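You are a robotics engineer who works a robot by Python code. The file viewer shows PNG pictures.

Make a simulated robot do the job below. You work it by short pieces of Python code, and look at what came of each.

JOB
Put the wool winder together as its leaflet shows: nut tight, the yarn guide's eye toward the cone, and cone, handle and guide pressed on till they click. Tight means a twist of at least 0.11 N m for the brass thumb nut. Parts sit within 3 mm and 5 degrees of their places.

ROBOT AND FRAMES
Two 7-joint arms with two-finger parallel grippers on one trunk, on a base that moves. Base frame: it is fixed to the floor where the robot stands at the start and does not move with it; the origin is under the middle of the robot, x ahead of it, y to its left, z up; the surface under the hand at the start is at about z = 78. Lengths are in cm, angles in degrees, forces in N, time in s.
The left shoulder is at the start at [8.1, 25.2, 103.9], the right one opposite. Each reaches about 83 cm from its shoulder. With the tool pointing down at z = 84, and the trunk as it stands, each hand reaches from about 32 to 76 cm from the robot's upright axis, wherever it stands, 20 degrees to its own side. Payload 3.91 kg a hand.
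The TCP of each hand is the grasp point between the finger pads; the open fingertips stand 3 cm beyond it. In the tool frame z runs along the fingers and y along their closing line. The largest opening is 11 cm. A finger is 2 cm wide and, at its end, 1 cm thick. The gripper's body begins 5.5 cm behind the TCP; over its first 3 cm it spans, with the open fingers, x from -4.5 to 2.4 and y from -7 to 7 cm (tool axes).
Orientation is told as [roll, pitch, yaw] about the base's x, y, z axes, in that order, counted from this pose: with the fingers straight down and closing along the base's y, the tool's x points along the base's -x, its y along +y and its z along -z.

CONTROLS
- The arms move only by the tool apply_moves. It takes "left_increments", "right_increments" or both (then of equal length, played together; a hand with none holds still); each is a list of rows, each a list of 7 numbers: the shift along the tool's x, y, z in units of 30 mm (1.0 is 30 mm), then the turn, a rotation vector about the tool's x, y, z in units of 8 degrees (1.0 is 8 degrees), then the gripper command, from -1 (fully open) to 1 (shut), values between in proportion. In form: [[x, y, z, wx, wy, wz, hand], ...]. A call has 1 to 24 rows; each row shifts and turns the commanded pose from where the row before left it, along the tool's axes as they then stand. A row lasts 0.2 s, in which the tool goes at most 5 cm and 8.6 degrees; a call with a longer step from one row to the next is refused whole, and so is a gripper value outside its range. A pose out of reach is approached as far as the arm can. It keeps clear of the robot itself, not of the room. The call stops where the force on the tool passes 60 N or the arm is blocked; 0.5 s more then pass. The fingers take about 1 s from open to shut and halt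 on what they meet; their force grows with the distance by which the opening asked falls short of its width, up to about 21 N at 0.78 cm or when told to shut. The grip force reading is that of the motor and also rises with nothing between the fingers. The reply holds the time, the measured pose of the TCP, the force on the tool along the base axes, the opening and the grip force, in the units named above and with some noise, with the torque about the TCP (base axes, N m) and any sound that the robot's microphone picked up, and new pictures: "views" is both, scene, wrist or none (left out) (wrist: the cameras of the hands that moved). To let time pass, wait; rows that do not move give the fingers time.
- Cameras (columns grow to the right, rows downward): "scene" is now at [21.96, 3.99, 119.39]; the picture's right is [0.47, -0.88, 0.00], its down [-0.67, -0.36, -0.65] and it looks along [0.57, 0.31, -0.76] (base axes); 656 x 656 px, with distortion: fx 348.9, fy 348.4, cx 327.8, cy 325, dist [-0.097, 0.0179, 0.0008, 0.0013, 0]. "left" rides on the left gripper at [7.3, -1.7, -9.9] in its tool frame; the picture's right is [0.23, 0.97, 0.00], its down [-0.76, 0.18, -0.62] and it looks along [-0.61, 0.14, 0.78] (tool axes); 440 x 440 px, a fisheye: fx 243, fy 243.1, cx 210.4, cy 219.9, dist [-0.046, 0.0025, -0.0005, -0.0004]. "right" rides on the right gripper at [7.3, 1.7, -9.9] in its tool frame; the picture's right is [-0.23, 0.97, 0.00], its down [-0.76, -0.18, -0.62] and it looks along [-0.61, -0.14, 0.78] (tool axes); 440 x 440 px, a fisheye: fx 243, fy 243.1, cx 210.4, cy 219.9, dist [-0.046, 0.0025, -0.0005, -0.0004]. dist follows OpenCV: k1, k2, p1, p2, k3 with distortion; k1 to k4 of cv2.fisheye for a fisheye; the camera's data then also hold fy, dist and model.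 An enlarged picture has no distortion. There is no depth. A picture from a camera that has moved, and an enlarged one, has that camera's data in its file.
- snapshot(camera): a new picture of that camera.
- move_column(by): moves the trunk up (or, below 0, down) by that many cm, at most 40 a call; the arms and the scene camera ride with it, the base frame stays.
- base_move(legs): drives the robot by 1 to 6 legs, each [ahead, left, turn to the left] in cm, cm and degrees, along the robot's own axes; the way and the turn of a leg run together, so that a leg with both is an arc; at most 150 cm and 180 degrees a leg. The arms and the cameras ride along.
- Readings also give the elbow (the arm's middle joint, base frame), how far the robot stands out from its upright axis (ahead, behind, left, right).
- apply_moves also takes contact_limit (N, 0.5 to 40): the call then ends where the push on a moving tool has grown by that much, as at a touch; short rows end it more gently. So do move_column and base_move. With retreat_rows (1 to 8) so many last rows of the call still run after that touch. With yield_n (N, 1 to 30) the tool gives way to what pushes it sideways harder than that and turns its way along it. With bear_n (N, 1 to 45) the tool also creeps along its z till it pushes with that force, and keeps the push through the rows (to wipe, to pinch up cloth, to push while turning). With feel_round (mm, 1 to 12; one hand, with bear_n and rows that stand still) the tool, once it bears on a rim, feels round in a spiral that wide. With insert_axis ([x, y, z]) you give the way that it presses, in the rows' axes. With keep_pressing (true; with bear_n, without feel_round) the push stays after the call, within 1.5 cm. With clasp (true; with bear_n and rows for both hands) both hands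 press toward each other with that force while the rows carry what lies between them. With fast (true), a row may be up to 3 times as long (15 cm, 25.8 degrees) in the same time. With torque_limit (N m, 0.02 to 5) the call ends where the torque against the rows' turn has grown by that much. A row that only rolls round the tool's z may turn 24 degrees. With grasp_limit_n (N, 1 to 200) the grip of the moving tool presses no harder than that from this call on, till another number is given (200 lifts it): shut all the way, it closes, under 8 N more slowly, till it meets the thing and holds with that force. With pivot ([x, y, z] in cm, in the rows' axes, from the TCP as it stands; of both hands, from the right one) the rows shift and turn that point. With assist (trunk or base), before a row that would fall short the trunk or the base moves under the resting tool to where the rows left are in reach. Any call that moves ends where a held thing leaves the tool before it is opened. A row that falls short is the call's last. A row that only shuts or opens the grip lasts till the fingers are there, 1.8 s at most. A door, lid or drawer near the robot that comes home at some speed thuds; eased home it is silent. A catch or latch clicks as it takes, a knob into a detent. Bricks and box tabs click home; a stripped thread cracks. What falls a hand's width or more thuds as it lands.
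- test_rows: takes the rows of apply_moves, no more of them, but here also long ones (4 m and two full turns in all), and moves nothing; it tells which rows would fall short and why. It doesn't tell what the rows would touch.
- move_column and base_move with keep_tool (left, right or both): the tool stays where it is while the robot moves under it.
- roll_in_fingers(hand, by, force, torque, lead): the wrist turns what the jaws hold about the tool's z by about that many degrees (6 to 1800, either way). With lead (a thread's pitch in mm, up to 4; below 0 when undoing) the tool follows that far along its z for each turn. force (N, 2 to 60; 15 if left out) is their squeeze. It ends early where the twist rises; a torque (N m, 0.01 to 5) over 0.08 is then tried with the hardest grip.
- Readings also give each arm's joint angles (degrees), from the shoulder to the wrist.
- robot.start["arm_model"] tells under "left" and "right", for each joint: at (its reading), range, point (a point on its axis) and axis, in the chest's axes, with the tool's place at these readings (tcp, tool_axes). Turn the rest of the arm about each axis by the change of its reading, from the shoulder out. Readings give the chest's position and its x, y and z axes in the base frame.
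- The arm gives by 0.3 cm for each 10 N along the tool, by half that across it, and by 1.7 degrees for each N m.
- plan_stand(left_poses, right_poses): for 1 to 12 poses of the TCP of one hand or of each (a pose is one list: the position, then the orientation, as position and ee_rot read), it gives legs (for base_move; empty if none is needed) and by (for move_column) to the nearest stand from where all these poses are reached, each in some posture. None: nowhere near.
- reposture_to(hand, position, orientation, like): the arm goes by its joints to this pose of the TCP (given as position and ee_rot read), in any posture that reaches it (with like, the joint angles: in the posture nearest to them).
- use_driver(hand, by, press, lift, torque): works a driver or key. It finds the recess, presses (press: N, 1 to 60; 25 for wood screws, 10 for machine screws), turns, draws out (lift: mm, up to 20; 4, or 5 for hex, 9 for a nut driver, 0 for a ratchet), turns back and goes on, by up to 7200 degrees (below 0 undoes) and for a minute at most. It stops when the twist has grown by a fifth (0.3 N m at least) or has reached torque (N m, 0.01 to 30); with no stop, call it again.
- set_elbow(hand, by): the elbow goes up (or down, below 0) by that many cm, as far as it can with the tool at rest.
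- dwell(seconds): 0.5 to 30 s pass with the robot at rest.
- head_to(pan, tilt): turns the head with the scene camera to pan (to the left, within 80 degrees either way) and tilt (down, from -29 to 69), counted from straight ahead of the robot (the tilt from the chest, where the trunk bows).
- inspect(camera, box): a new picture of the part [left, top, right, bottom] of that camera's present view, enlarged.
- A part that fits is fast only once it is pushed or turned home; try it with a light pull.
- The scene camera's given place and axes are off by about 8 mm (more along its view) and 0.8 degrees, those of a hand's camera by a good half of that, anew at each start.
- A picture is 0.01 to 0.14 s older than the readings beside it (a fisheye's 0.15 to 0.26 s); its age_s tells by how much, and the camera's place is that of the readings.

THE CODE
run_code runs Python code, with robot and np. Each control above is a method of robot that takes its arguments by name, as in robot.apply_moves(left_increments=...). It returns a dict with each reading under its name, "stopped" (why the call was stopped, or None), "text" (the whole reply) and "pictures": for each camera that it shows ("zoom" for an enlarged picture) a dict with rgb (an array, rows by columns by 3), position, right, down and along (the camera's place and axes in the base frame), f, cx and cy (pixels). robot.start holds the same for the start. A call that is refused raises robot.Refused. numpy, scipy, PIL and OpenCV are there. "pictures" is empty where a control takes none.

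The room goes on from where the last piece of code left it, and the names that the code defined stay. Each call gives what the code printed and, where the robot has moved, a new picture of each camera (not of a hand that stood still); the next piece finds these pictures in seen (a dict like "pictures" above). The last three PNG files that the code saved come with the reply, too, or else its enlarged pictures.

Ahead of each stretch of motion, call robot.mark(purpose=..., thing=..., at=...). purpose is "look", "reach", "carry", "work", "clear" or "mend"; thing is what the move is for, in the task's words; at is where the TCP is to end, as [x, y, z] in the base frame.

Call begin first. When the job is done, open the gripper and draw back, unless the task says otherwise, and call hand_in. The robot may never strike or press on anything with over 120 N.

Request:
begin()

```text
The code runs in /workdir/runs/start0.
clock: 0.0
left_position: [32.57, 50.13, 115.32]
left_ee_rot: [0.0, -0.1, 0.0]
left_wrist_force: [0.1, -0.1, 0.8]
left_ft_torque: [-0.03, 0.0, 0.01]
left_width: 10.99
left_grip_force: 0.0
left_joint angles: [54.2, 122.5, 5.7, 98.4, 126.7, -110.4, 10.9]
left_elbow: [4.47, 53.41, 121.9]
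right_position: [43.31, 1.52, 110.63]
right_ee_rot: [0.0, -0.1, 0.0]
right_wrist_force: [0.7, 0.6, -1.1]
right_ft_torque: [-0.04, 0.02, 0.02]
right_width: 11.01
right_grip_force: 0.1
right_joint angles: [142.4, 5.7, -66.9, 85.5, 108.6, -115.2, 87.8]
right_elbow: [39.22, -25.68, 115.69]
trunk travel left (down, up): [-30.0, 21.4]
robot x, y, heading: [-0.11, -0.36, -0.1]
stands out: [48.6, 31.6, 60.3, 32.7]
chest position: [6.42, 0.02, 104.96]
chest axes: [[0.8328, 0.0, -0.5536], [0.0, 1.0, 0.0], [0.5536, 0.0, 0.8328]]
head pan, tilt: [28.3, 49.3]
at 0 s; pictures: scene, right, left
```

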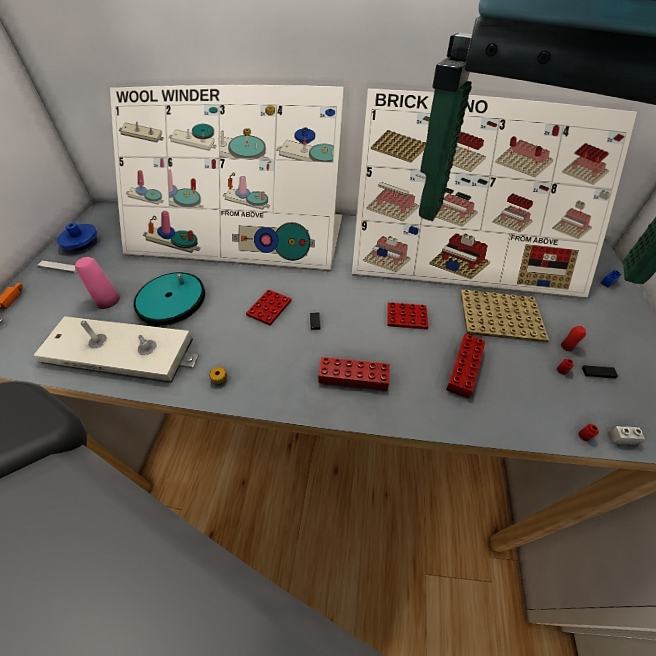

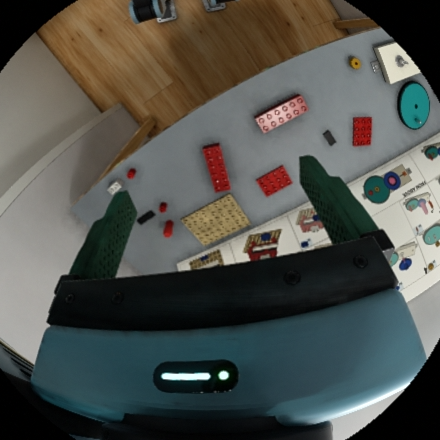

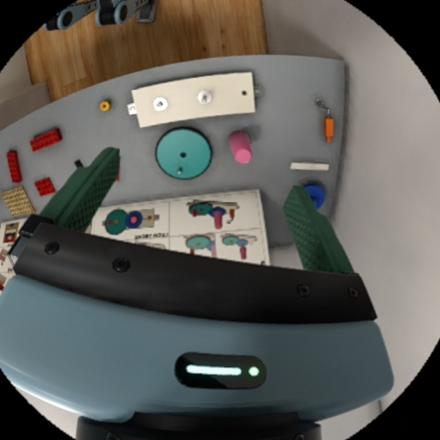

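```python
from PIL import Image
import cv2
def save(p,name):
    Image.fromarray(p['rgb']).save(name)
print(robot.start.keys())
for k,v in robot.start['pictures'].items():
    print(k,{a:b for a,b in v.items() if a!='rgb'})
r=robot.inspect(camera='scene',box=[105,80,235,210]); save(r['pictures']['zoom'],'a.png')
r=robot.inspect(camera='scene',box=[215,80,345,210]); save(r['pictures']['zoom'],'b.png')
r=robot.inspect(camera='scene',box=[115,150,345,280]); save(r['pictures']['zoom'],'c.png')
print(r['text']); print({a:b for a,b in r['pictures']['zoom'].items() if a!='rgb'}, r['pictures']['zoom']['rgb'].shape)
```

```text
dict_keys(['stopped', 'text', 'clock', 'left_position', 'left_ee_rot', 'left_wrist_force', 'left_ft_torque', 'left_width', 'left_grip_force', 'left_joint angles', 'left_elbow', 'right_position', 'right_ee_rot', 'right_wrist_force', 'right_ft_torque', 'right_width', 'right_grip_force', 'right_joint angles', 'right_elbow', 'trunk travel left (down, up)', 'robot x, y, heading', 'stands out', 'chest position', 'chest axes', 'head pan, tilt', 'pictures', 'arm_model'])
scene {'position': array([ 21.96,   3.99, 119.39]), 'right': array([ 0.4734, -0.8808,  0.    ]), 'down': array([-0.6682, -0.3591, -0.6516]), 'along': array([ 0.574 ,  0.3085, -0.7586]), 'f': 348.9, 'cx': 327.8, 'cy': 325.0, 'fy': 348.4, 'dist': array([-0.097 ,  0.0179,  0.0008,  0.0013,  0.    ]), 'model': 'radial', 'age_s': 0.02}
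right {'position': array([ 35.73,   3.29, 120.64]), 'right': array([ 0.2259,  0.9742, -0.0012]), 'down': array([ 0.7624, -0.176 ,  0.6226]), 'along': array([ 0.6063, -0.1416, -0.7826]), 'f': 243.0, 'cx': 210.4, 'cy': 219.9, 'fy': 243.1, 'dist': array([-0.046 ,  0.0025, -0.0005, -0.0004]), 'model': 'fisheye', 'age_s': 0.227}
left {'position': array([ 25.28,  48.4 , 125.24]), 'right': array([-0.228 ,  0.9737, -0.    ]), 'down': array([0.7607, 0.1781, 0.6242]), 'along': array([ 0.6078,  0.1424, -0.7812]), 'f': 243.0, 'cx': 210.4, 'cy': 219.9, 'fy': 243.1, 'dist': array([-0.046 ,  0.0025, -0.0005, -0.0004]), 'model': 'fisheye', 'age_s': 0.181}
2.68 times; it has an f, cx and cy of its own
{'position': array([ 21.96,   3.99, 119.39]), 'right': array([ 0.4734, -0.8808,  0.    ]), 'down': array([-0.6682, -0.3591, -0.6516]), 'along': array([ 0.574 ,  0.3085, -0.7586]), 'f': 935.1, 'cx': 609.0, 'cy': 639.1, 'age_s': 0.02} (656, 656, 3)
at 0 s; pictures: a.png, b.png, c.png
```

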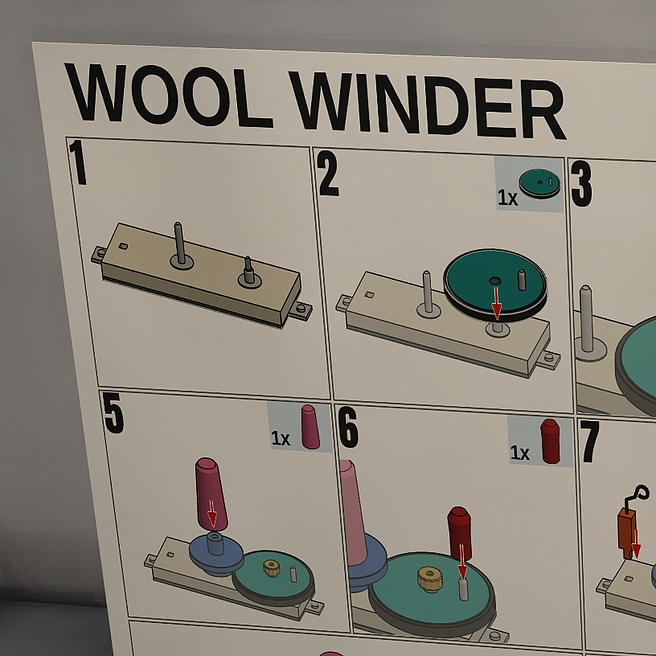

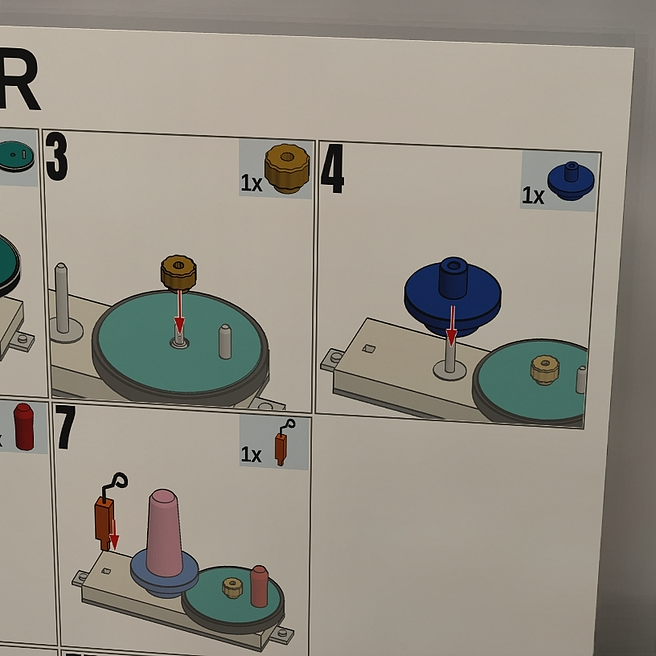

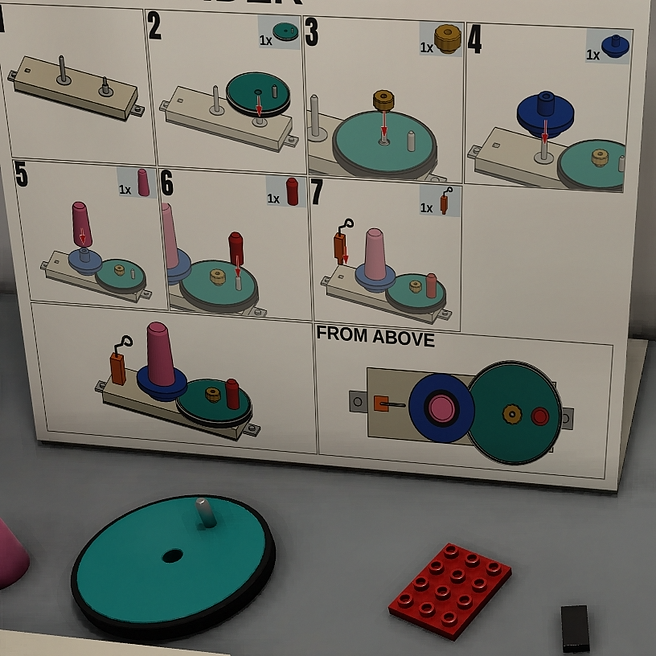

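```python
Z={}
def zoom(cam,box,name):
    r=robot.inspect(camera=cam,box=box); p=r['pictures']['zoom']; save(p,name+'.png'); Z[name]=p; return p
zoom('scene',[135,198,210,273],'a')
zoom('scene',[225,190,325,290],'b')
zoom('scene',[25,260,235,470],'s_base')
```

```text
at 0 s; pictures: a.png, b.png, s_base.png
```

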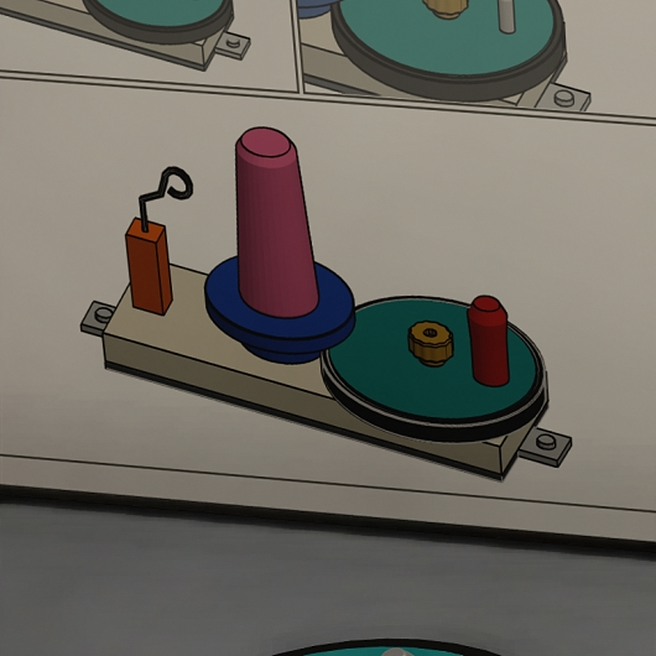

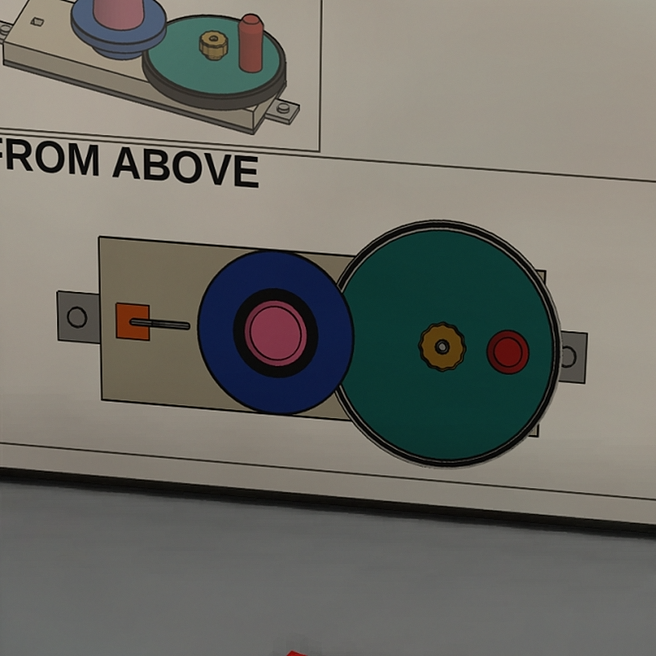

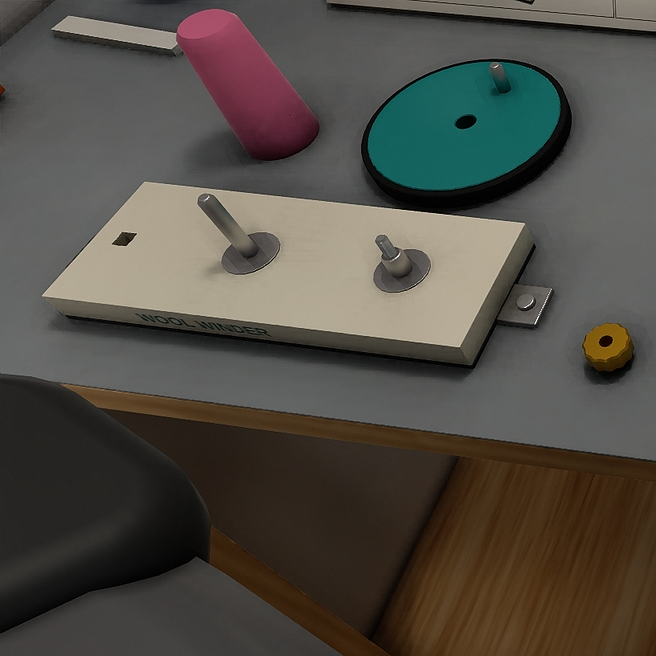

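```python
zoom('scene',[0,205,130,335],'s_left')
zoom('scene',[535,310,655,460],'s_right')
zoom('left',[270,75,380,215],'l_left')
```

```text
at 0 s; pictures: s_left.png, s_right.png, l_left.png
```

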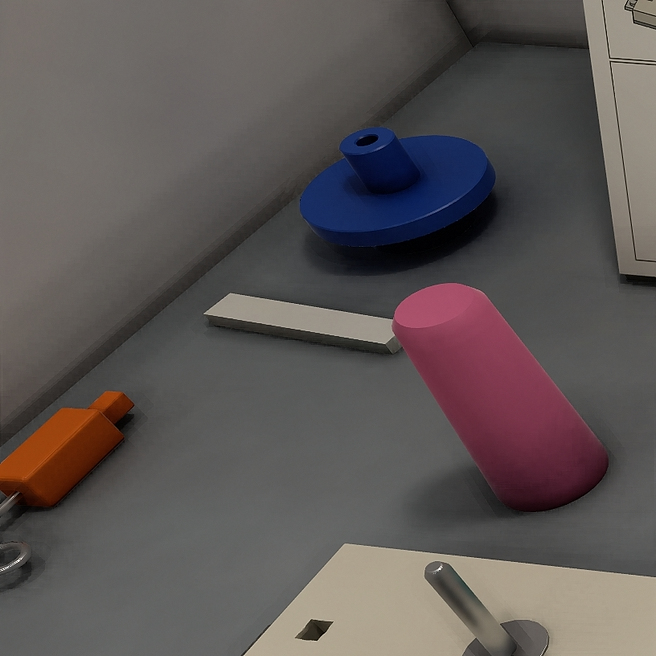

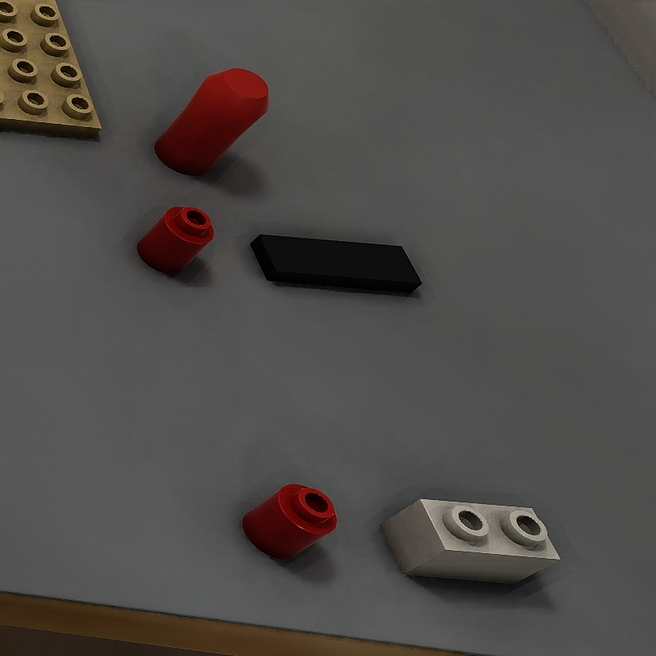

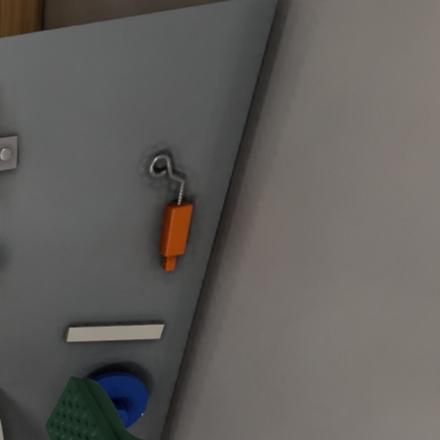

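```python
from scipy.spatial.transform import Rotation as Rot
from scipy.optimize import least_squares
np.set_printoptions(precision=2,suppress=True,linewidth=150)
def camR(p): 
    R=np.array([p['right'],p['down'],p['along']]).T
    u,s,vt=np.linalg.svd(R); return u@vt
def Kof(p): return np.array([[p['f'],0,p['cx']],[0,p.get('fy',p['f']),p['cy']],[0,0,1.]])
def ray(p,uv):
    K=Kof(p); pt=np.array([[uv]],float)
    m=p.get('model')
    if m=='fisheye': n=cv2.fisheye.undistortPoints(pt,K,np.array(p['dist'],float))[0,0]
    elif m=='radial': n=cv2.undistortPointsIter(pt,K,np.array(p['dist'],float),None,None,(3,100,1e-9))[0,0]
    else: n=np.array([(uv[0]-p['cx'])/p['f'],(uv[1]-p['cy'])/p['f']])
    d=camR(p)@np.array([n[0],n[1],1.]); return np.array(p['position'],float),d/np.linalg.norm(d)
def onz(p,uv,z):
    o,d=ray(p,uv); return o+d*(z-o[2])/d[2]
def proj(p,X):
    X=np.atleast_2d(np.array(X,float)); c=(X-p['position'])@camR(p); K=Kof(p); m=p.get('model')
    if m=='fisheye': return cv2.fisheye.projectPoints(c[None],np.zeros(3),np.zeros(3),K,np.array(p['dist'],float))[0].reshape(-1,2)
    if m=='radial': return cv2.projectPoints(c,np.zeros(3),np.zeros(3),K,np.array(p['dist'],float))[0].reshape(-1,2)
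    return np.c_[c[:,0]/c[:,2]*p['f']+p['cx'],c[:,1]/c[:,2]*p['f']+p['cy']]
def tri(*obs):
    A=np.zeros((3,3));b=np.zeros(3);rs=[]
    for p,uv in obs:
        o,d=ray(p,uv);M=np.eye(3)-np.outer(d,d);A+=M;b+=M@o;rs.append((o,M))
    X=np.linalg.solve(A,b); return X,np.array([np.linalg.norm(M@(X-o)) for o,M in rs])
zoom('left',[120,55,270,205],'l_base')
zoom('right',[335,30,440,135],'r_base')
zoom('right',[95,155,195,255],'r_right')
```

```text
at 0 s; pictures: l_base.png, r_base.png, r_right.png
```

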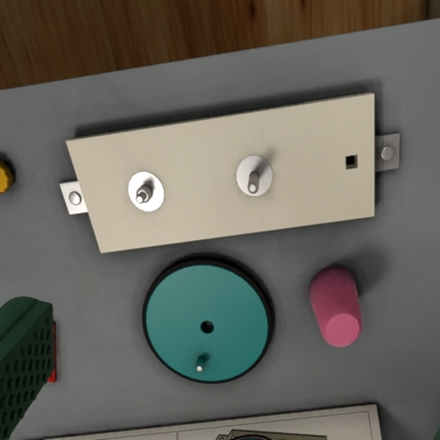

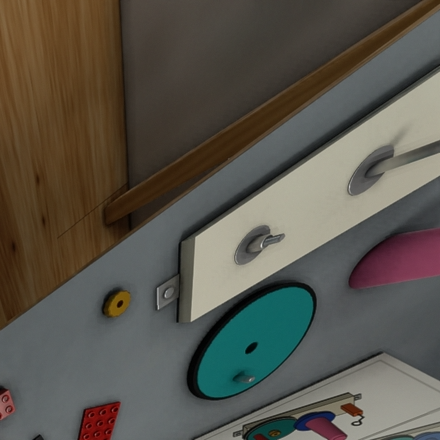

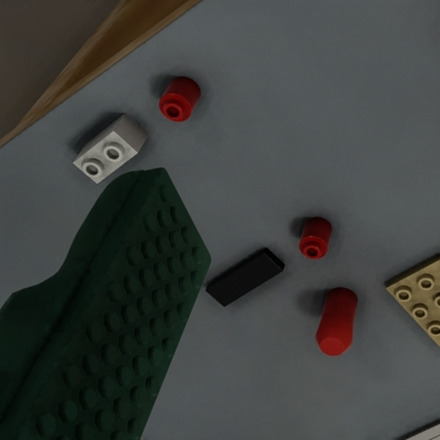

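```python
sb,lb,rb=Z['s_base'],Z['l_base'],Z['r_base']
pts={
'wheel hole':[(sb,(465.5,121.5)),(lb,(207,327)),(rb,(251.5,348))],
'wheel pin top':[(sb,(496,66)),(lb,(200,368)),(rb,(251,380))],
'stud top':[(sb,(381,239)),(lb,(140,199)),(rb,(283,237))],
'spindle top':[(sb,(204,198)),(lb,(252.5,189))],
'sq hole':[(sb,(124.5,239)),(lb,(351,161.5))],
'nut top':[(sb,(605.5,341)),(rb,(120.5,302.5))],
'tab screw':[(sb,(526,301)),(lb,(74.5,198)),(rb,(168,292.5))],
'c1 near right':[(sb,(462,347)),(lb,(66.5,141)),(rb,(195,235))],
'c2 far right':[(sb,(526,223)),(lb,(101,253)),(rb,(190,322))],
'c3 far left':[(sb,(144,182)),(lb,(374.5,216))],
'c4 near left':[(sb,(42,296)),(lb,(374.5,94))],
'cone top':[(sb,(207,25)),(lb,(342,330))],
'handle top':[(Z['s_right'],(245,84)),(Z['r_right'],(332,346))],
'blue top':[(Z['s_left'],(366,140)),(Z['l_left'],(122,410))],
'guide tip':[(Z['s_left'],(122,400)),(Z['l_left'],(169.5,270))],
}
for k,v in pts.items(): print(k,*tri(*v))
```

```text
wheel hole [46.13 47.61 79.  ] [0.33 0.27 0.59]
wheel pin top [49.51 47.64 80.79] [0.32 0.3  0.62]
stud top [35.91 41.35 82.61] [0.35 0.29 0.62]
spindle top [32.78 49.09 84.18] [0.06 0.06]
sq hole [30.19 55.99 79.66] [0.02 0.02]
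nut top [38.24 30.97 77.45] [0.22 0.22]
tab screw [38.04 35.51 78.42] [0.27 0.27 0.53]
c1 near right [33.89 35.29 79.85] [0.24 0.24 0.45]
c2 far right [41.39 38.05 79.82] [0.29 0.26 0.54]
c3 far left [33.34 59.07 79.53] [0.01 0.01]
c4 near left [25.9  56.27 79.59] [0.03 0.03]
cone top [40.54 57.98 85.99] [0.05 0.05]
handle top [ 69.31 -14.68  80.14] [0.07 0.07]
blue top [48.87 78.95 81.53] [0.45 0.45]
guide tip [34.66 77.78 77.64] [0.02 0.02]
at 0 s; pictures: none, as the robot has not moved
```

```python
S0=robot.start['pictures']['scene']; L0=robot.start['pictures']['left']; R0=robot.start['pictures']['right']
for uv in [(5,381),(150,401),(330,425),(500,447),(650,464)]: print('edge',onz(S0,uv,78))
for uv in [(0,285),(50,240),(93,201),(115,203),(340,215),(123,254),(333,268),(353,276),(588,297)]: print('far',uv,onz(S0,uv,78))
robot.mark(purpose='look',thing='yarn guide and blue spindle by the left wall',at=[32.6,50.1,115.3])
r=robot.head_to(pan=62,tilt=42); print(r['text']); S1=r['pictures']['scene']
print({a:b for a,b in S1.items() if a!='rgb'})
```

```text
edge [20.91 57.96 78.  ]
edge [29.94 35.61 78.  ]
edge [38.73 12.69 78.  ]
edge [45.83 -7.28 78.  ]
edge [ 52.16 -25.32  78.  ]
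far (0, 285) [32.42 81.22 78.  ]
far (50, 240) [46.21 85.53 78.  ]
far (93, 201) [61.43 90.89 78.  ]
far (115, 203) [63.21 84.47 78.  ]
far (340, 215) [82.38 33.46 78.  ]
far (123, 254) [50.42 65.64 78.  ]
far (333, 268) [65.83 26.49 78.  ]
far (353, 276) [65.57 22.33 78.  ]
far (588, 297) [ 81.   -16.78  78.  ]
clock: 1.4
left_position: [32.57, 50.13, 115.32]
left_ee_rot: [0.0, -0.1, 0.0]
left_wrist_force: [-0.2, 0.6, -0.2]
left_ft_torque: [0.01, -0.04, -0.02]
left_width: 10.99
left_grip_force: 0.1
left_joint angles: [54.2, 122.5, 5.7, 98.4, 126.7, -110.4, 10.9]
left_elbow: [4.47, 53.41, 121.9]
right_position: [43.31, 1.52, 110.63]
right_ee_rot: [0.0, -0.1, 0.0]
right_wrist_force: [0.0, -0.3, 0.1]
right_ft_torque: [0.01, 0.0, 0.03]
right_width: 11.01
right_grip_force: 0.0
right_joint angles: [142.4, 5.7, -66.9, 85.5, 108.6, -115.2, 87.8]
right_elbow: [39.22, -25.68, 115.69]
trunk travel left (down, up): [-30.0, 21.4]
robot x, y, heading: [-0.11, -0.36, -0.1]
stands out: [48.6, 31.6, 60.3, 32.7]
chest position: [6.42, 0.02, 104.96]
chest axes: [[0.8328, 0.0, -0.5536], [0.0, 1.0, 0.0], [0.5536, 0.0, 0.8328]]
head pan, tilt: [61.9, 42.0]
{'position': array([ 18.83,   8.06, 120.53]), 'right': array([ 0.88, -0.47,  0.  ]), 'down': array([-0.31, -0.59, -0.74]), 'along': array([ 0.35,  0.66, -0.67]), 'f': 348.9, 'cx': 327.8, 'cy': 325.0, 'fy': 348.4, 'dist': array([-0.1 ,  0.02,  0.  ,  0.  ,  0.  ]), 'model': 'radial', 'age_s': 0.039}
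at 1 s; pictures: scene
```

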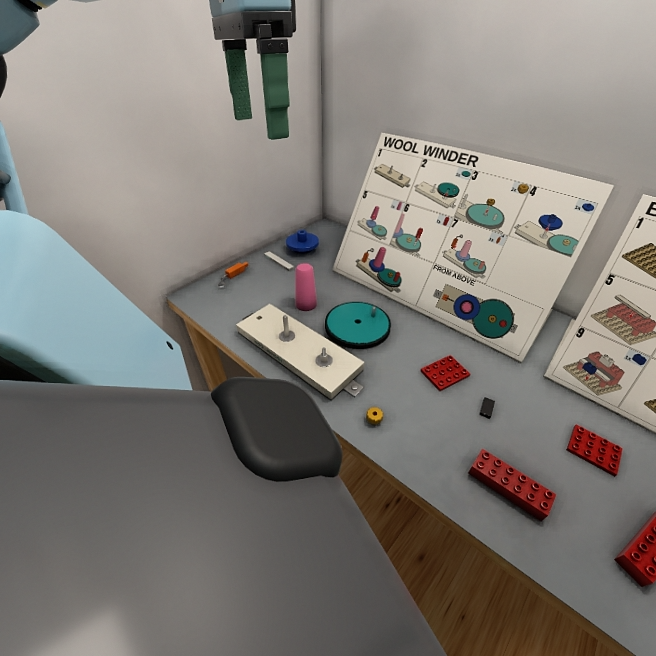

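```python
zoom('scene',[155,195,335,375],'s1_corner')
zoom('scene',[205,240,275,310],'s1_guide')
zoom('scene',[230,270,400,440],'s1_base')
```

```text
at 1 s; pictures: s1_corner.png, s1_guide.png, s1_base.png
```

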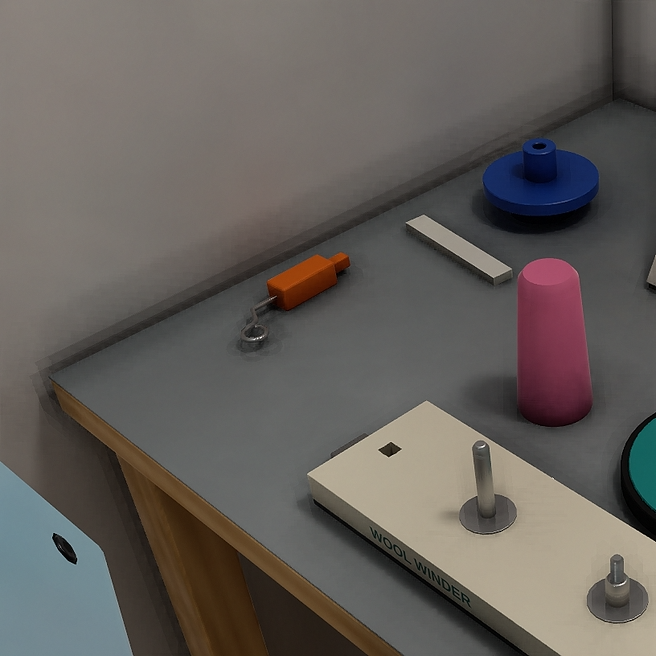

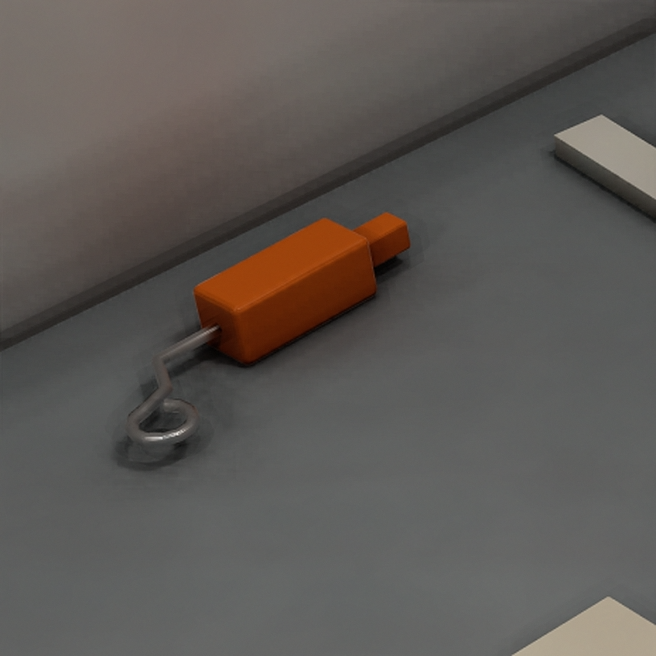

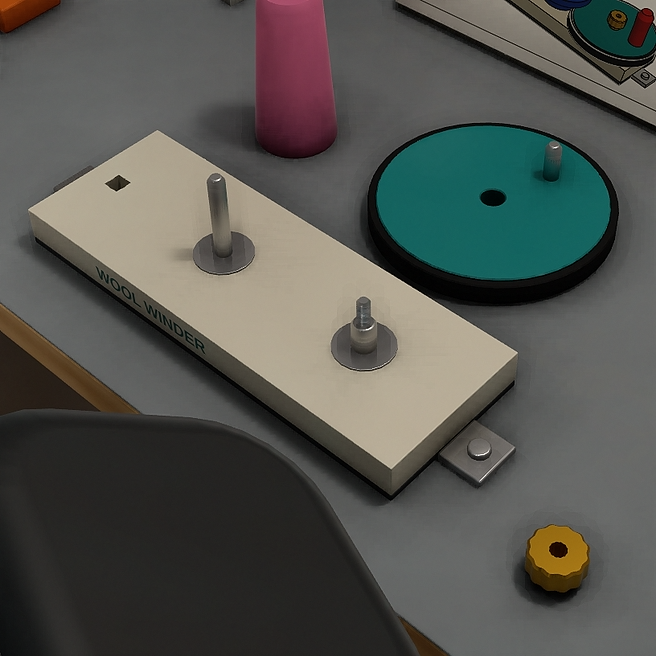

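```python
for k in Z:
    Z[k]['cam']={'s':'scene','l':'left','r':'right','a':'scene','b':'scene'}[k[0]]
S0['cam']='scene';S1['cam']='scene';L0['cam']='left';R0['cam']='right'
CAL={c:np.zeros(6) for c in ['scene','left','right']}
def cor(p,cal=None):
    c=(cal or CAL)[p['cam']]; R=camR(p); q=dict(p)
    q['position']=np.array(p['position'])+R@c[:3]; R2=R@Rot.from_rotvec(np.radians(c[3:])).as_matrix()
    q['right'],q['down'],q['along']=R2.T; return q
OBS=[]
def add(name,img,uv,s=1.0): OBS.append((name,img,np.array(uv,float),s))
for n,img,uv in [
('wh','s_base',(465.5,121.5)),('wh','l_base',(207,327)),('wh','r_base',(251.5,348)),('wh','s1_base',(492.5,197.5)),
('wp','s_base',(496,66)),('wp','l_base',(200,368)),('wp','r_base',(251,380)),('wp','s1_base',(554.5,145)),
('stud','s_base',(381,239)),('stud','l_base',(140,199)),('stud','r_base',(283,237)),('stud','s1_base',(362.5,300.5)),
('studb','s_base',(402,270)),('studb','l_base',(146,191.5)),('studb','r_base',(253,245)),('studb','s1_base',(364.5,345)),
('sp','s_base',(204,198)),('sp','l_base',(252.5,189)),('sp','s1_base',(215.5,178)),
('spb','s_base',(250.5,252.5)),('spb','l_base',(254.5,175.5)),('spb','s1_base',(224,252.5)),('spb','r_base',(371,170)),
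('sq','s_base',(124.5,239)),('sq','l_base',(351,161.5)),('sq','s1_base',(118,183)),
('nut','s_base',(605.5,341)),('nut','r_base',(120.5,302.5)),('nut','s1_base',(558.5,549.5)),
('tab','s_base',(526,301)),('tab','l_base',(74.5,198)),('tab','r_base',(168,292.5)),('tab','s1_base',(479.5,447)),
('c1','s_base',(462,347)),('c1','l_base',(66.5,141)),('c1','r_base',(195,235)),('c1','s1_base',(391.5,469)),
('c2','s_base',(526,223)),('c2','l_base',(101,253)),('c2','r_base',(190,322)),('c2','s1_base',(517.5,353)),
('c3','s_base',(144,182)),('c3','l_base',(374.5,216)),('c3','s1_base',(157.5,130)),
('c4','s_base',(42,296)),('c4','l_base',(374.5,94)),('c4','s1_base',(28,209)),
('cone','s_base',(207,25)),('cone','l_base',(342,330)),('cone','s1_corner',(548,272)),
('handle','s_right',(245,84)),('handle','r_right',(332,346)),
('rb1','s_right',(195,217)),('rb1','r_right',(312,250)),('rb2','s_right',(314,502)),('rb2','r_right',(173,112)),
('wb1','s_right',(470,521)),('wb1','r_right',(113,152)),('wb2','s_right',(527,524)),('wb2','r_right',(92,167)),
('blue','s_left',(366,140)),('blue','s1_corner',(539,145.5)),
('tileA','s_left',(204,314)),('tileA','s1_corner',(405,223)),('tileA','l_left',(165,324)),
('tileB','s_left',(231,293)),('tileB','s1_corner',(424,214)),('tileB','l_left',(160,338)),
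('tileC','s1_corner',(495,277)),('tileC','l_left',(68,327)),('tileC','s_left',(386,343)),
('tcorner','s1_corner',(49,378)),('tcorner','l_left',(277,-4)),
]: add(n,img,uv)
OBS=[o for o in OBS if o[0]!='tcorner']
def BA(extra=None,verbose=True,OBS_=None):
    O=OBS_ or OBS
    names=sorted({o[0] for o in O}); cams=['scene','left','right']
    X0=[]
    for n in names:
        ob=[(cor(Z[o[1]]),o[2]) for o in O if o[0]==n]
        X0.append(tri(*ob)[0] if len(ob)>1 else onz(*ob[0],80))
    rays=[camR(Z[o[1]]).T@ray(Z[o[1]],o[2])[1] for o in O]
    Rs={k:camR(Z[k]) for k in {o[1] for o in O}}
    def un(x): return {c:x[6*i:6*i+6] for i,c in enumerate(cams)},dict(zip(names,x[18:].reshape(-1,3)))
    def res(x):
        cal,P=un(x); r=[]
        Rc={c:Rot.from_rotvec(np.radians(cal[c][3:])).as_matrix() for c in cams}
        for o,d in zip(O,rays):
            p=Z[o[1]];R=Rs[o[1]];c=p['cam']
            v=Rc[c].T@(R.T@(P[o[0]]-p['position'])-cal[c][:3]); dist=np.linalg.norm(v); v=v/dist
            sig=np.hypot(o[3]*1.0/p['f'],np.hypot(0.025/dist,0.0008))
            r+=list(np.cross(v,d)/sig)
        r+=list(cal['scene']/[.45,.45,.8,.5,.5,.5])
        for c in ['left','right']: r+=list(cal[c]/[.28,.28,.4,.3,.3,.3])
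        if extra: r+=list(extra(P))
        return np.array(r)
    x0=np.r_[np.concatenate([CAL[c] for c in cams]),np.ravel(X0)]
    s=least_squares(res,x0,loss='soft_l1',f_scale=1.5); cal,P=un(s.x); CAL.update(cal)
    cov=np.linalg.pinv(s.jac.T@s.jac); sd=np.sqrt(np.diag(cov)); sc,sP=un(sd)
    if verbose:
        for c in cams: print(c,cal[c],'+-',sc[c])
        for n in names: print(n,P[n],'+-',sP[n])
        e=np.linalg.norm(s.fun[:3*len(O)].reshape(-1,3),axis=1); print('rms',np.sqrt((e**2).mean()),[(O[i][0],O[i][1],round(e[i],1)) for i in np.argsort(-e)[:6]])
    return P
def ex(P):
    r=[(P[c][2]-P['c1'][2])/.02 for c in ['c2','c3','c4','sq']]
    r+=list((P['sp'][:2]-P['spb'][:2])/.03)+list((P['stud'][:2]-P['studb'][:2])/.03)
    r+=[(P['spb'][2]-P['studb'][2])/.05,(P['rb1'][2]-P['rb2'][2])/.02,(P['wb1'][2]-P['rb2'][2])/.02,(P['wb2'][2]-P['rb2'][2])/.02,(P['tileA'][2]-P['tileC'][2])/.02,(P['tileA'][2]-P['tileB'][2])/.02]
    return r
P=BA(ex)
```

```text
scene [ 0.38 -0.16  0.1   0.26 -0.22  0.04] +- [0.17 0.26 0.2  0.23 0.19 0.16]
left [-0.01  0.12  0.17 -0.23 -0.14 -0.05] +- [0.26 0.24 0.29 0.27 0.28 0.21]
right [-0.11 -0.16 -0.04 -0.   -0.03 -0.31] +- [0.21 0.25 0.25 0.25 0.23 0.24]
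blue [49.12 77.63 82.81] +- [0.9  2.12 1.15]
c1 [34.07 35.16 79.96] +- [0.21 0.27 0.42]
c2 [41.48 37.93 79.96] +- [0.26 0.29 0.42]
c3 [33.68 58.92 79.96] +- [0.26 0.43 0.42]
c4 [26.27 56.16 79.96] +- [0.22 0.41 0.42]
cone [40.76 57.84 86.44] +- [0.3  0.42 0.4 ]
handle [ 67.56 -13.84  82.04] +- [1.23 0.58 1.14]
nut [37.77 29.36 79.71] +- [0.29 0.34 0.62]
rb1 [ 62.08 -13.3   80.46] +- [0.92 0.49 1.02]
rb2 [ 52.73 -16.97  80.46] +- [0.69 0.57 1.02]
sp [33.1  49.06 84.44] +- [0.23 0.35 0.39]
spb [33.09 49.06 80.1 ] +- [0.23 0.35 0.41]
sq [30.56 55.94 79.96] +- [0.24 0.41 0.42]
stud [36.02 41.2  82.68] +- [0.23 0.3  0.4 ]
studb [36.02 41.2  80.1 ] +- [0.23 0.3  0.41]
tab [38.17 35.39 78.57] +- [0.24 0.28 0.44]
tileA [39.89 79.74 78.48] +- [0.38 0.72 0.54]
tileB [41.4  80.16 78.48] +- [0.39 0.73 0.54]
tileC [42.49 70.5  78.48] +- [0.37 0.62 0.54]
wb1 [ 54.17 -20.88  80.46] +- [0.73 0.66 1.02]
wb2 [ 54.78 -22.31  80.46] +- [0.75 0.7  1.02]
wh [46.17 47.45 79.2 ] +- [0.32 0.37 0.45]
wp [49.52 47.48 81.04] +- [0.34 0.37 0.43]
rms 0.38757050284816186 [('sp', 'l_base', np.float64(0.8)), ('tileC', 'l_left', np.float64(0.8)), ('c1', 's_base', np.float64(0.8)), ('rb2', 's_right', np.float64(0.7)), ('rb2', 'r_right', np.float64(0.7)), ('tileC', 's1_corner', np.float64(0.7))]
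at 1 s; pictures: none, as the robot has not moved
```

```python
uh=(P['c3']+P['c4']-P['c1']-P['c2']); uh[2]=0; uh/=np.linalg.norm(uh); vh=np.array([uh[1],-uh[0],0]); zh=np.array([0,0,1.])
TH=np.degrees(np.arctan2(vh[1],vh[0])); print(TH)
def T(X): X=np.array(X); return np.stack([X@vh,X@uh,X[...,2]],-1)
def B(v,u,z): return v*vh+u*uh+z*zh
for n in P: print(n,T(P[n]))
def oz(img,uv,z): return onz(cor(Z[img]),uv,z)
print('table corner',T(oz('s1_corner',(49,378),78)),T(oz('s1_corner',(620,99),78)),T(oz('s1_corner',(330,232),78)))
print('wall/back corner', T(oz('s1_corner',(612,90),78)),T(oz('s1_corner',(612,20),78)))
print('table edge l',T(oz('l_left',(277,0),78)),T(oz('l_left',(160,437),78)),T(oz('l_left',(0,40),78)))
print('guide top', [T(oz('s1_guide',uv,79.6)) for uv in [(195,289),(231,309),(368,240),(328,218)]])
print('guide bottom', [T(oz('s1_guide',uv,78)) for uv in [(245,366),(377,294)]])
print('guide l', [T(oz('l_left',uv,79.6)) for uv in [(166,206),(193,204),(185,254),(161,255)]])
print('eye',T(oz('s1_guide',(163,420),78.8)),T(oz('l_left',(160,166),78.8)),'tip',T(oz('s1_guide',(399,232),78.8)),T(oz('l_left',(169.5,270),78.8)))
print('wheel',[T(oz('s1_base',uv,79.2)) for uv in [(368,199),(619,199),(493,123),(493,286)]])
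print('blue',[T(oz('s1_corner',uv,80.6)) for uv in [(483,178),(599,178),(540,205)]])
print('cone',[T(oz('s1_corner',uv,78)) for uv in [(518,403),(593,403),(555,425)]],[T(oz('s1_corner',uv,86.4)) for uv in [(522,272),(575,272)]])
print('nut',[T(oz('s1_base',uv,79.6)) for uv in [(526,549),(591,549)]])
for uv in [(333,268),(526,361),(545,378)]: print('leaf',T(onz(cor(S1),uv,78)))
print('leaf top',T(tri((cor(S1),(381,133)),(cor(S0),(110,87)))[0]),T(tri((cor(S1),(613,184)),(cor(S0),(344,86)))[0]))
for uv in [(5,381),(330,425),(650,464),(93,201),(340,215)]: print('edge',T(onz(cor(S0),uv,78)))
print(robot.start['arm_model'])
```

```text
20.385209607267306
blue [73.08 55.65 82.81]
c1 [44.19 21.09 79.96]
c2 [52.09 21.1  79.96]
c3 [52.09 43.5  79.96]
c4 [44.19 43.49 79.96]
cone [58.36 40.02 86.44]
handle [ 58.51 -36.51  82.04]
nut [45.64 14.37 79.71]
rb1 [ 53.55 -34.09  80.46]
rb2 [ 43.52 -34.27  80.46]
sp [48.11 34.46 84.44]
spb [48.11 34.46 80.1 ]
sq [48.13 41.79 79.96]
stud [48.11 26.07 82.68]
studb [48.12 26.07 80.1 ]
tab [48.11 19.88 78.57]
tileA [65.17 60.85 78.48]
tileB [66.73 60.72 78.48]
tileC [64.38 51.28 78.48]
wb1 [ 43.5  -38.44  80.46]
wb2 [ 43.58 -39.99  80.46]
wh [59.81 28.4  79.2 ]
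wp [62.96 27.26 81.04]
table corner [40.56 63.44 78.  ] [89.73 63.44 78.  ] [61.47 64.34 78.  ]
wall/back corner [90.54 65.05 78.  ] [101.39  74.92  78.  ]
table edge l [41.08 63.76 78.  ] [80.46 63.76 78.  ] [40.79 44.24 78.  ]
guide top [array([53.68, 60.1 , 79.6 ]), array([53.73, 58.75, 79.6 ]), array([57.76, 58.76, 79.6 ]), array([57.74, 60.3 , 79.6 ])]
guide bottom [array([53.74, 58.73, 78.  ]), array([57.79, 58.87, 78.  ])]
guide l [array([53.53, 58.11, 79.6 ]), array([53.66, 60.36, 79.6 ]), array([57.87, 60.69, 79.6 ]), array([57.69, 58.55, 79.6 ])]
eye [50.55 57.25 78.8 ] [50.55 57.34 78.8 ] tip [59.22 59.61 78.8 ] [59.5  60.02 78.8 ]
wheel [array([55.78, 32.75, 79.2 ]), array([63.67, 23.82, 79.2 ]), array([64.34, 31.91, 79.2 ]), array([55.1, 24.7, 79.2])]
blue [array([70.27, 58.36, 80.6 ]), array([75.46, 52.46, 80.6 ]), array([70.23, 52.88, 80.6 ])]
cone [array([56.83, 41.5 , 78.  ]), array([59.62, 38.34, 78.  ]), array([56.81, 38.58, 78.  ])] [array([57.52, 41.13, 86.4 ]), array([59.34, 39.08, 86.4 ])]
nut [array([44.93, 15.29, 79.6 ]), array([46.49, 13.53, 79.6 ])]
leaf [71.7  44.68 78.  ]
leaf [71.77  1.61 78.  ]
leaf [70.06 -2.12 78.  ]
leaf top [ 86.09  44.38 104.11] [ 88.44   2.39 103.67]
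edge [40.23 47.27 78.  ]
edge [41.18 -1.73 78.  ]
edge [ 40.53 -42.01  78.  ]
edge [90.45 64.68 78.  ]
edge [89.79  2.67 78.  ]
{'left': {'at': [54.15, 122.46, 5.74, 98.45, 126.66, -110.43, 10.93], 'range': [[-66.0, 170.0], [-23.0, 147.0], [-147.0, 147.0], [2.0, 144.0], [-164.0, 164.0], [-115.0, 115.0], [-172.0, 172.0]], 'point': [[2.0, 18.2, 0.0], [2.0, 25.2, 0.0], [-2.34, 33.62, 3.14], [-10.94, 53.12, 13.03], [-6.37, 53.86, 22.21], [5.59, 50.16, 38.93], [8.64, 50.16, 34.35]], 'axis': [[0.0, -1.0, 0.0], [0.5856, 0.0, 0.8106], [0.4351, -0.8437, -0.3143], [0.7391, 0.5341, -0.4105], [-0.5726, 0.1771, -0.8005], [-0.1567, -0.982, -0.1051], [-0.5542, -0.0007, 0.8324]], 'slides': [False, False, False, False, False, False, False], 'tcp': [16.12, 50.17, 23.12], 'tool_axes': [[-0.8324, -0.0009, -0.5542], [-0.0011, 1.0, 0.0001], [0.5542, 0.0007, -0.8324]]}, 'right': {'at': [142.41, 5.75, -66.88, 85.51, 108.57, -115.16, 87.81], 'range': [[-66.0, 170.0], [-23.0, 147.0], [-147.0, 147.0], [2.0, 144.0], [-164.0, 164.0], [-115.0, 115.0], [-172.0, 172.0]], 'point': [[2.0, -18.2, 0.0], [2.0, -25.2, 0.0], [8.06, -26.2, 7.87], [21.43, -25.79, 27.18], [21.28, -17.41, 33.13], [16.96, 1.48, 40.93], [20.01, 1.48, 36.35]], 'axis': [[0.0, -1.0, 0.0], [0.7924, 0.0, -0.61], [0.6069, -0.1001, 0.7884], [-0.7528, -0.3906, 0.5299], [-0.2066, 0.9044, 0.3733], [0.8322, -0.0382, 0.5532], [0.5536, 0.0, -0.8328]], 'slides': [False, False, False, False, False, False, False], 'tcp': [27.48, 1.48, 25.1], 'tool_axes': [[-0.8328, -0.0001, -0.5536], [-0.0001, 1.0, 0.0], [0.5536, 0.0, -0.8328]]}}
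at 1 s; pictures: none, as the robot has not moved
```

```python
AM=robot.start['arm_model']
def FKc(hand,q,allp=False):
    m=AM[hand]; R=np.eye(3); t=np.zeros(3); pts=[]; axs=[]
    for i in range(7):
        a=np.array(m['axis'][i]);a=a/np.linalg.norm(a); p=np.array(m['point'][i])
        pts.append(R@p+t); axs.append(R@a)
        Ri=Rot.from_rotvec(a*np.radians(q[i]-m['at'][i])).as_matrix()
        t=R@(p-Ri@p)+t; R=R@Ri
    tcp=R@np.array(m['tcp'])+t; Rt=R@np.array(m['tool_axes']).T
    return (tcp,Rt,np.array(pts),np.array(axs)) if allp else (tcp,Rt)
CH0=(np.array(robot.start['chest position']),np.array(robot.start['chest axes']).T)
def FK(hand,q,ch):
    tcp,Rt,pts,axs=FKc(hand,q,True); return ch[1]@tcp+ch[0],ch[1]@Rt,pts@ch[1].T+ch[0],axs@ch[1].T
print(FK('left',AM['left']['at'],CH0)[:3])
Rdown=np.diag([-1.,1,-1])
def Rz(a): return Rot.from_euler('z',a,degrees=True).as_matrix()
def Rx(a): return Rot.from_euler('x',a,degrees=True).as_matrix()
def Ry(a): return Rot.from_euler('y',a,degrees=True).as_matrix()
def R_of(e): return Rot.from_euler('xyz',e,degrees=True).as_matrix()@Rdown
def e_of(R): return Rot.from_matrix(R@Rdown.T).as_euler('xyz',degrees=True)
def Rt(yaw=0,pitch=0,side=0):
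    # table axes: yaw about z, pitch>0 fingers point forward (+v), side>0 fingers point to +u
    return Rz(TH+yaw)@Ry(-pitch)@Rx(side)@Rdown
def chest_for(v,u,h,dz=0):
    R=Rz(TH+h); return (B(v,u,dz)+R@CH0[0],R@CH0[1])
def IK(hand,p,R,ch,q0,w=0.02):
    rg=np.array(AM[hand]['range']); q0=np.clip(q0,rg[:,0]+.1,rg[:,1]-.1)
    def f(q):
        t,Rr,_,_=FK(hand,q,ch); return np.r_[(t-p)*3,np.degrees(Rot.from_matrix(Rr@R.T).as_rotvec()),w*(q-q0)]
    s=least_squares(f,q0,bounds=(rg[:,0],rg[:,1])); return s.x,np.linalg.norm(s.fun[:6])
def sols(hand,p,R,ch,n=25,seed=0):
    rg=np.array(AM[hand]['range']); g=np.random.default_rng(seed); out=[]
    for i in range(n):
        q0=rg[:,0]+(rg[:,1]-rg[:,0])*g.uniform(.1,.9,7); q,e=IK(hand,p,R,ch,q0,0.005)
        if e<.3: out.append((q,T(FK(hand,q,ch)[2][3]),np.min(np.minimum(q-rg[:,0],rg[:,1]-q))))
    return out
print(Rt(0,45)[:,2]@vh, Rt(0,0,15)[:,2]@uh)
gp=B(55.7,59.4,78.8); Rg=Rt(0,45,18); gh=B(48.1,41.8,82); Rh=Rt(0,-45,0)
Lposes={'blue':(B(73,55.6,84),Rt(0,10,0)),'spindle':(B(48.1,34.5,86),Rt(0,10)),'spindle hi':(B(48.1,34.5,97),Rt(0,0)),'cone':(B(58.3,40,85.5),Rt()),'guide':(gp-3*Rg[:,2],Rg),'hole':(gh-3*Rh[:,2],Rh)}
import time;t0=time.time()
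for st in [(8,4,-10),(10,6,0)]:
    ch=chest_for(*st); print('stand',st)
    for k,(p,R) in Lposes.items():
        s=sols('left',p,R,ch,14); s.sort(key=lambda a:a[1][1])
        print(' ',k,len(s))
        for a in s[::max(1,len(s)//4)]: print('     ',a[0].round(),a[1].round(),round(a[2]))
print(time.time()-t0)
```

```text
(array([ 32.64,  50.19, 115.29]), array([[-1., -0.,  0.],
       [-0.,  1.,  0.],
       [-0.,  0., -1.]]), array([[  8.09,  18.22, 103.85],
       [  8.09,  25.22, 103.85],
       [  6.21,  33.64, 108.87],
       [  4.52,  53.14, 121.87],
       [ 13.41,  53.88, 126.98],
       [ 32.63,  50.18, 134.29],
       [ 32.63,  50.18, 128.78]]))
0.7071067811865476 0.25881904510252074
stand (8, 4, -10)
  blue 9
      [124.   8.  92.  66. -82. -84. -65.] [ 54.  29. 104.] 31
      [ 149.   18.  131.   66. -128.  -56.  -57.] [ 51.  35. 115.] 16
      [  79.   50.   -2.   66. -139.  107.  172.] [42. 49. 91.] 0
      [-15. 128.   6.  66. -41.  52. 172.] [ 42.  50. 115.] 0
      [-20. 118.  27.  66. 118. -60.   0.] [ 40.  53. 112.] 29
  spindle 7
      [  24.  147.  -17.  144.  -81.   25. -120.] [ 31.  45. 130.] 0
      [  27.  137.  -15.  144.  -85.   36. -117.] [ 30.  49. 127.] 0
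      [ 33. 122. -12. 144.  90. -52.  64.] [ 28.  55. 121.] 0
      [  30.   74.   13.  144.   79. -104.   59.] [28. 59. 95.] 0
      [  63.   96.  -30.  144.  -96.   81. -118.] [ 28.  60. 107.] 0
      [ -22.   87.   59.  144.  -97.   88. -119.] [ 28.  60. 103.] 0
      [107.  93. -72. 144.  83. -86.  62.] [ 28.  60. 104.] 0
  spindle hi 5
      [ 39. 145.  -9. 133. 136. -57.  31.] [ 24.  47. 131.] 2
      [ 41. 125.   1. 133. 122. -74.  46.] [ 25.  54. 123.] 11
      [  40.  116.    6.  133.  -62.   82. -129.] [ 27.  57. 119.] 11
      [ 112.   83.  -52.  133.  -72.  110. -117.] [ 33.  59. 104.] 5
      [  -6.   96.   64.  133.  -70.  104. -120.] [ 31.  59. 108.] 11
  cone 10
      [ 142.  -23.  109.  114. -101.  -73.  -77.] [ 49.  12. 113.] 0
      [ 168.   -6.  138.  114. -130.  -43.  -60.] [ 45.  22. 126.] 2
      [  11.  129.   -2.  114.  -62.   53. -148.] [ 35.  51. 122.] 18
      [ 10. 118.   7. 114. 108. -64.  37.] [ 34.  55. 117.] 29
      [ -17.  100.   48.  114.  -86.   84. -139.] [ 33.  58. 107.] 30
  guide 12
      [ 131.    6.  115.  127.  -32.  -80. -131.] [ 54.  28. 107.] 17
      [ 42.  10.  61. 127.  18. -95. -36.] [28. 35. 72.] 17
      [ 11.  30.  51. 127.  32. -79.  -2.] [15. 47. 78.] 17
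      [ 72. 117. -78. 127.  15. -36.  88.] [ 19.  59. 114.] 17
  hole 9
      [ 108.  -19.   82.   99. -120. -108.  -78.] [50. 14. 96.] 4
      [ 139.  -13.  120.   99. -144.  -84.  -56.] [ 51.  17. 111.] 10
      [-11. 125.  11.  99. 134. -92.  22.] [ 41.  51. 116.] 22
      [ 129.   75. -107.   99.  -64.  115. -142.] [ 37.  56. 104.] 0
      [ 129.   75. -107.   99.  -64.  115. -142.] [ 37.  56. 104.] 0
stand (10, 6, 0)
  blue 12
      [123.  -6.  92.  66. -82. -83. -60.] [ 51.  31. 104.] 17
      [  88.   35.   -8.   66. -148.  109.  172.] [42. 50. 90.] 0
      [  88.   38.  -13.   65.   38. -107.   -5.] [42. 51. 91.] 8
      [ -42.  126.   61.   66.  -76.   69. -172.] [ 39.  57. 108.] 0
  spindle 8
      [  11.  147.    8.  141.  -83.   32. -111.] [ 32.  49. 129.] 0
      [  71.   57.  -27.  141.   74. -115.   63.] [32. 58. 90.] 0
      [ -14.  114.   45.  141.  -94.   71. -109.] [ 31.  61. 112.] 3
      [ 138.   72. -103.  141.   83.  -83.   70.] [ 31.  62. 106.] 3
  spindle hi 8
      [ 25. 147.  13. 130. 138. -56.  37.] [ 25.  49. 131.] 0
      [  24.  145.   14.  130.  -44.   58. -142.] [ 26.  50. 131.] 2
      [ 113.   62.  -52.  130.  -75.  115. -110.] [ 36.  59. 102.] 0
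      [  -8.  116.   60.  130.  -66.   88. -119.] [ 31.  60. 116.] 14
  cone 11
      [ 164.  -23.  142.  111. -121.  -51.  -59.] [ 43.  20. 123.] 0
      [  -2.  147.   10.  111.  -50.   45. -152.] [ 37.  49. 125.] 0
      [ 168.   52. -147.  111.  109.  -64.   42.] [ 35.  56. 117.] 0
      [  84.   54.  -37.  111.   75. -115.   43.] [36. 57. 92.] 0
      [  95.   60.  -53.  111.  -99.  106. -135.] [35. 59. 97.] 9
      [ 125.   65.  -91.  111.  -89.   90. -134.] [ 35.  60. 104.] 25
  guide 13
      [128. -14. 115. 129. 151.  77.  56.] [ 51.  26. 105.] 9
      [  38.   11.   40.  129. -164.   93.  156.] [23. 40. 72.] 0
      [  29.   24.   35.  129. -157.   87.  172.] [18. 46. 74.] 0
      [ 55. 105. -53. 129.  21. -46.  79.] [ 18.  64. 110.] 15
      [ 97. 101. -88. 129.  26. -50.  66.] [ 15.  64. 105.] 15
  hole 9
      [ 145.  -23.  131.   96. -147.  -85.  -47.] [ 48.  20. 113.] 0
      [-19. 147.  15.  96. 146. -85.  16.] [ 42.  49. 119.] 0
      [ 148.   51. -137.   96.  129. -100.   32.] [ 40.  56. 111.] 10
      [ 123.   58. -100.   96.  -63.  115. -138.] [ 38.  58. 103.] 0
      [ 123.   58. -100.   96.  -63.  115. -138.] [ 38.  58. 103.] 0
23.37308979034424
at 1 s; pictures: none, as the robot has not moved
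```

```python
print('leg foot',T(onz(cor(S0),(494,548),0)),'skirting',T(onz(cor(S0),(527,612),0)),T(onz(cor(S0),(515,500),0)),T(onz(cor(S0),(533,650),0)))
print('wheels',onz(cor(R0),(150,22),8),onz(cor(R0),(215,10),8),onz(cor(L0),(120,25),8),onz(cor(L0),(65,28),8))
robot.mark(purpose='look',thing='room on the right, by the red handle',at=[43.3,1.5,110.6])
r=robot.head_to(pan=-35,tilt=55); S2=r['pictures']['scene']; S2['cam']='scene'
```

```text
leg foot [ 43.11 -51.55   0.  ] skirting [ 27.51 -58.92   0.  ] [ 58.09 -60.41   0.  ] [ 19.08 -59.05   0.  ]
wheels [  8.68 -18.46   8.  ] [10.94 10.27  8.  ] [12.91  1.67  8.  ] [ 12.18 -31.06   8.  ]
at 3 s; pictures: scene
```

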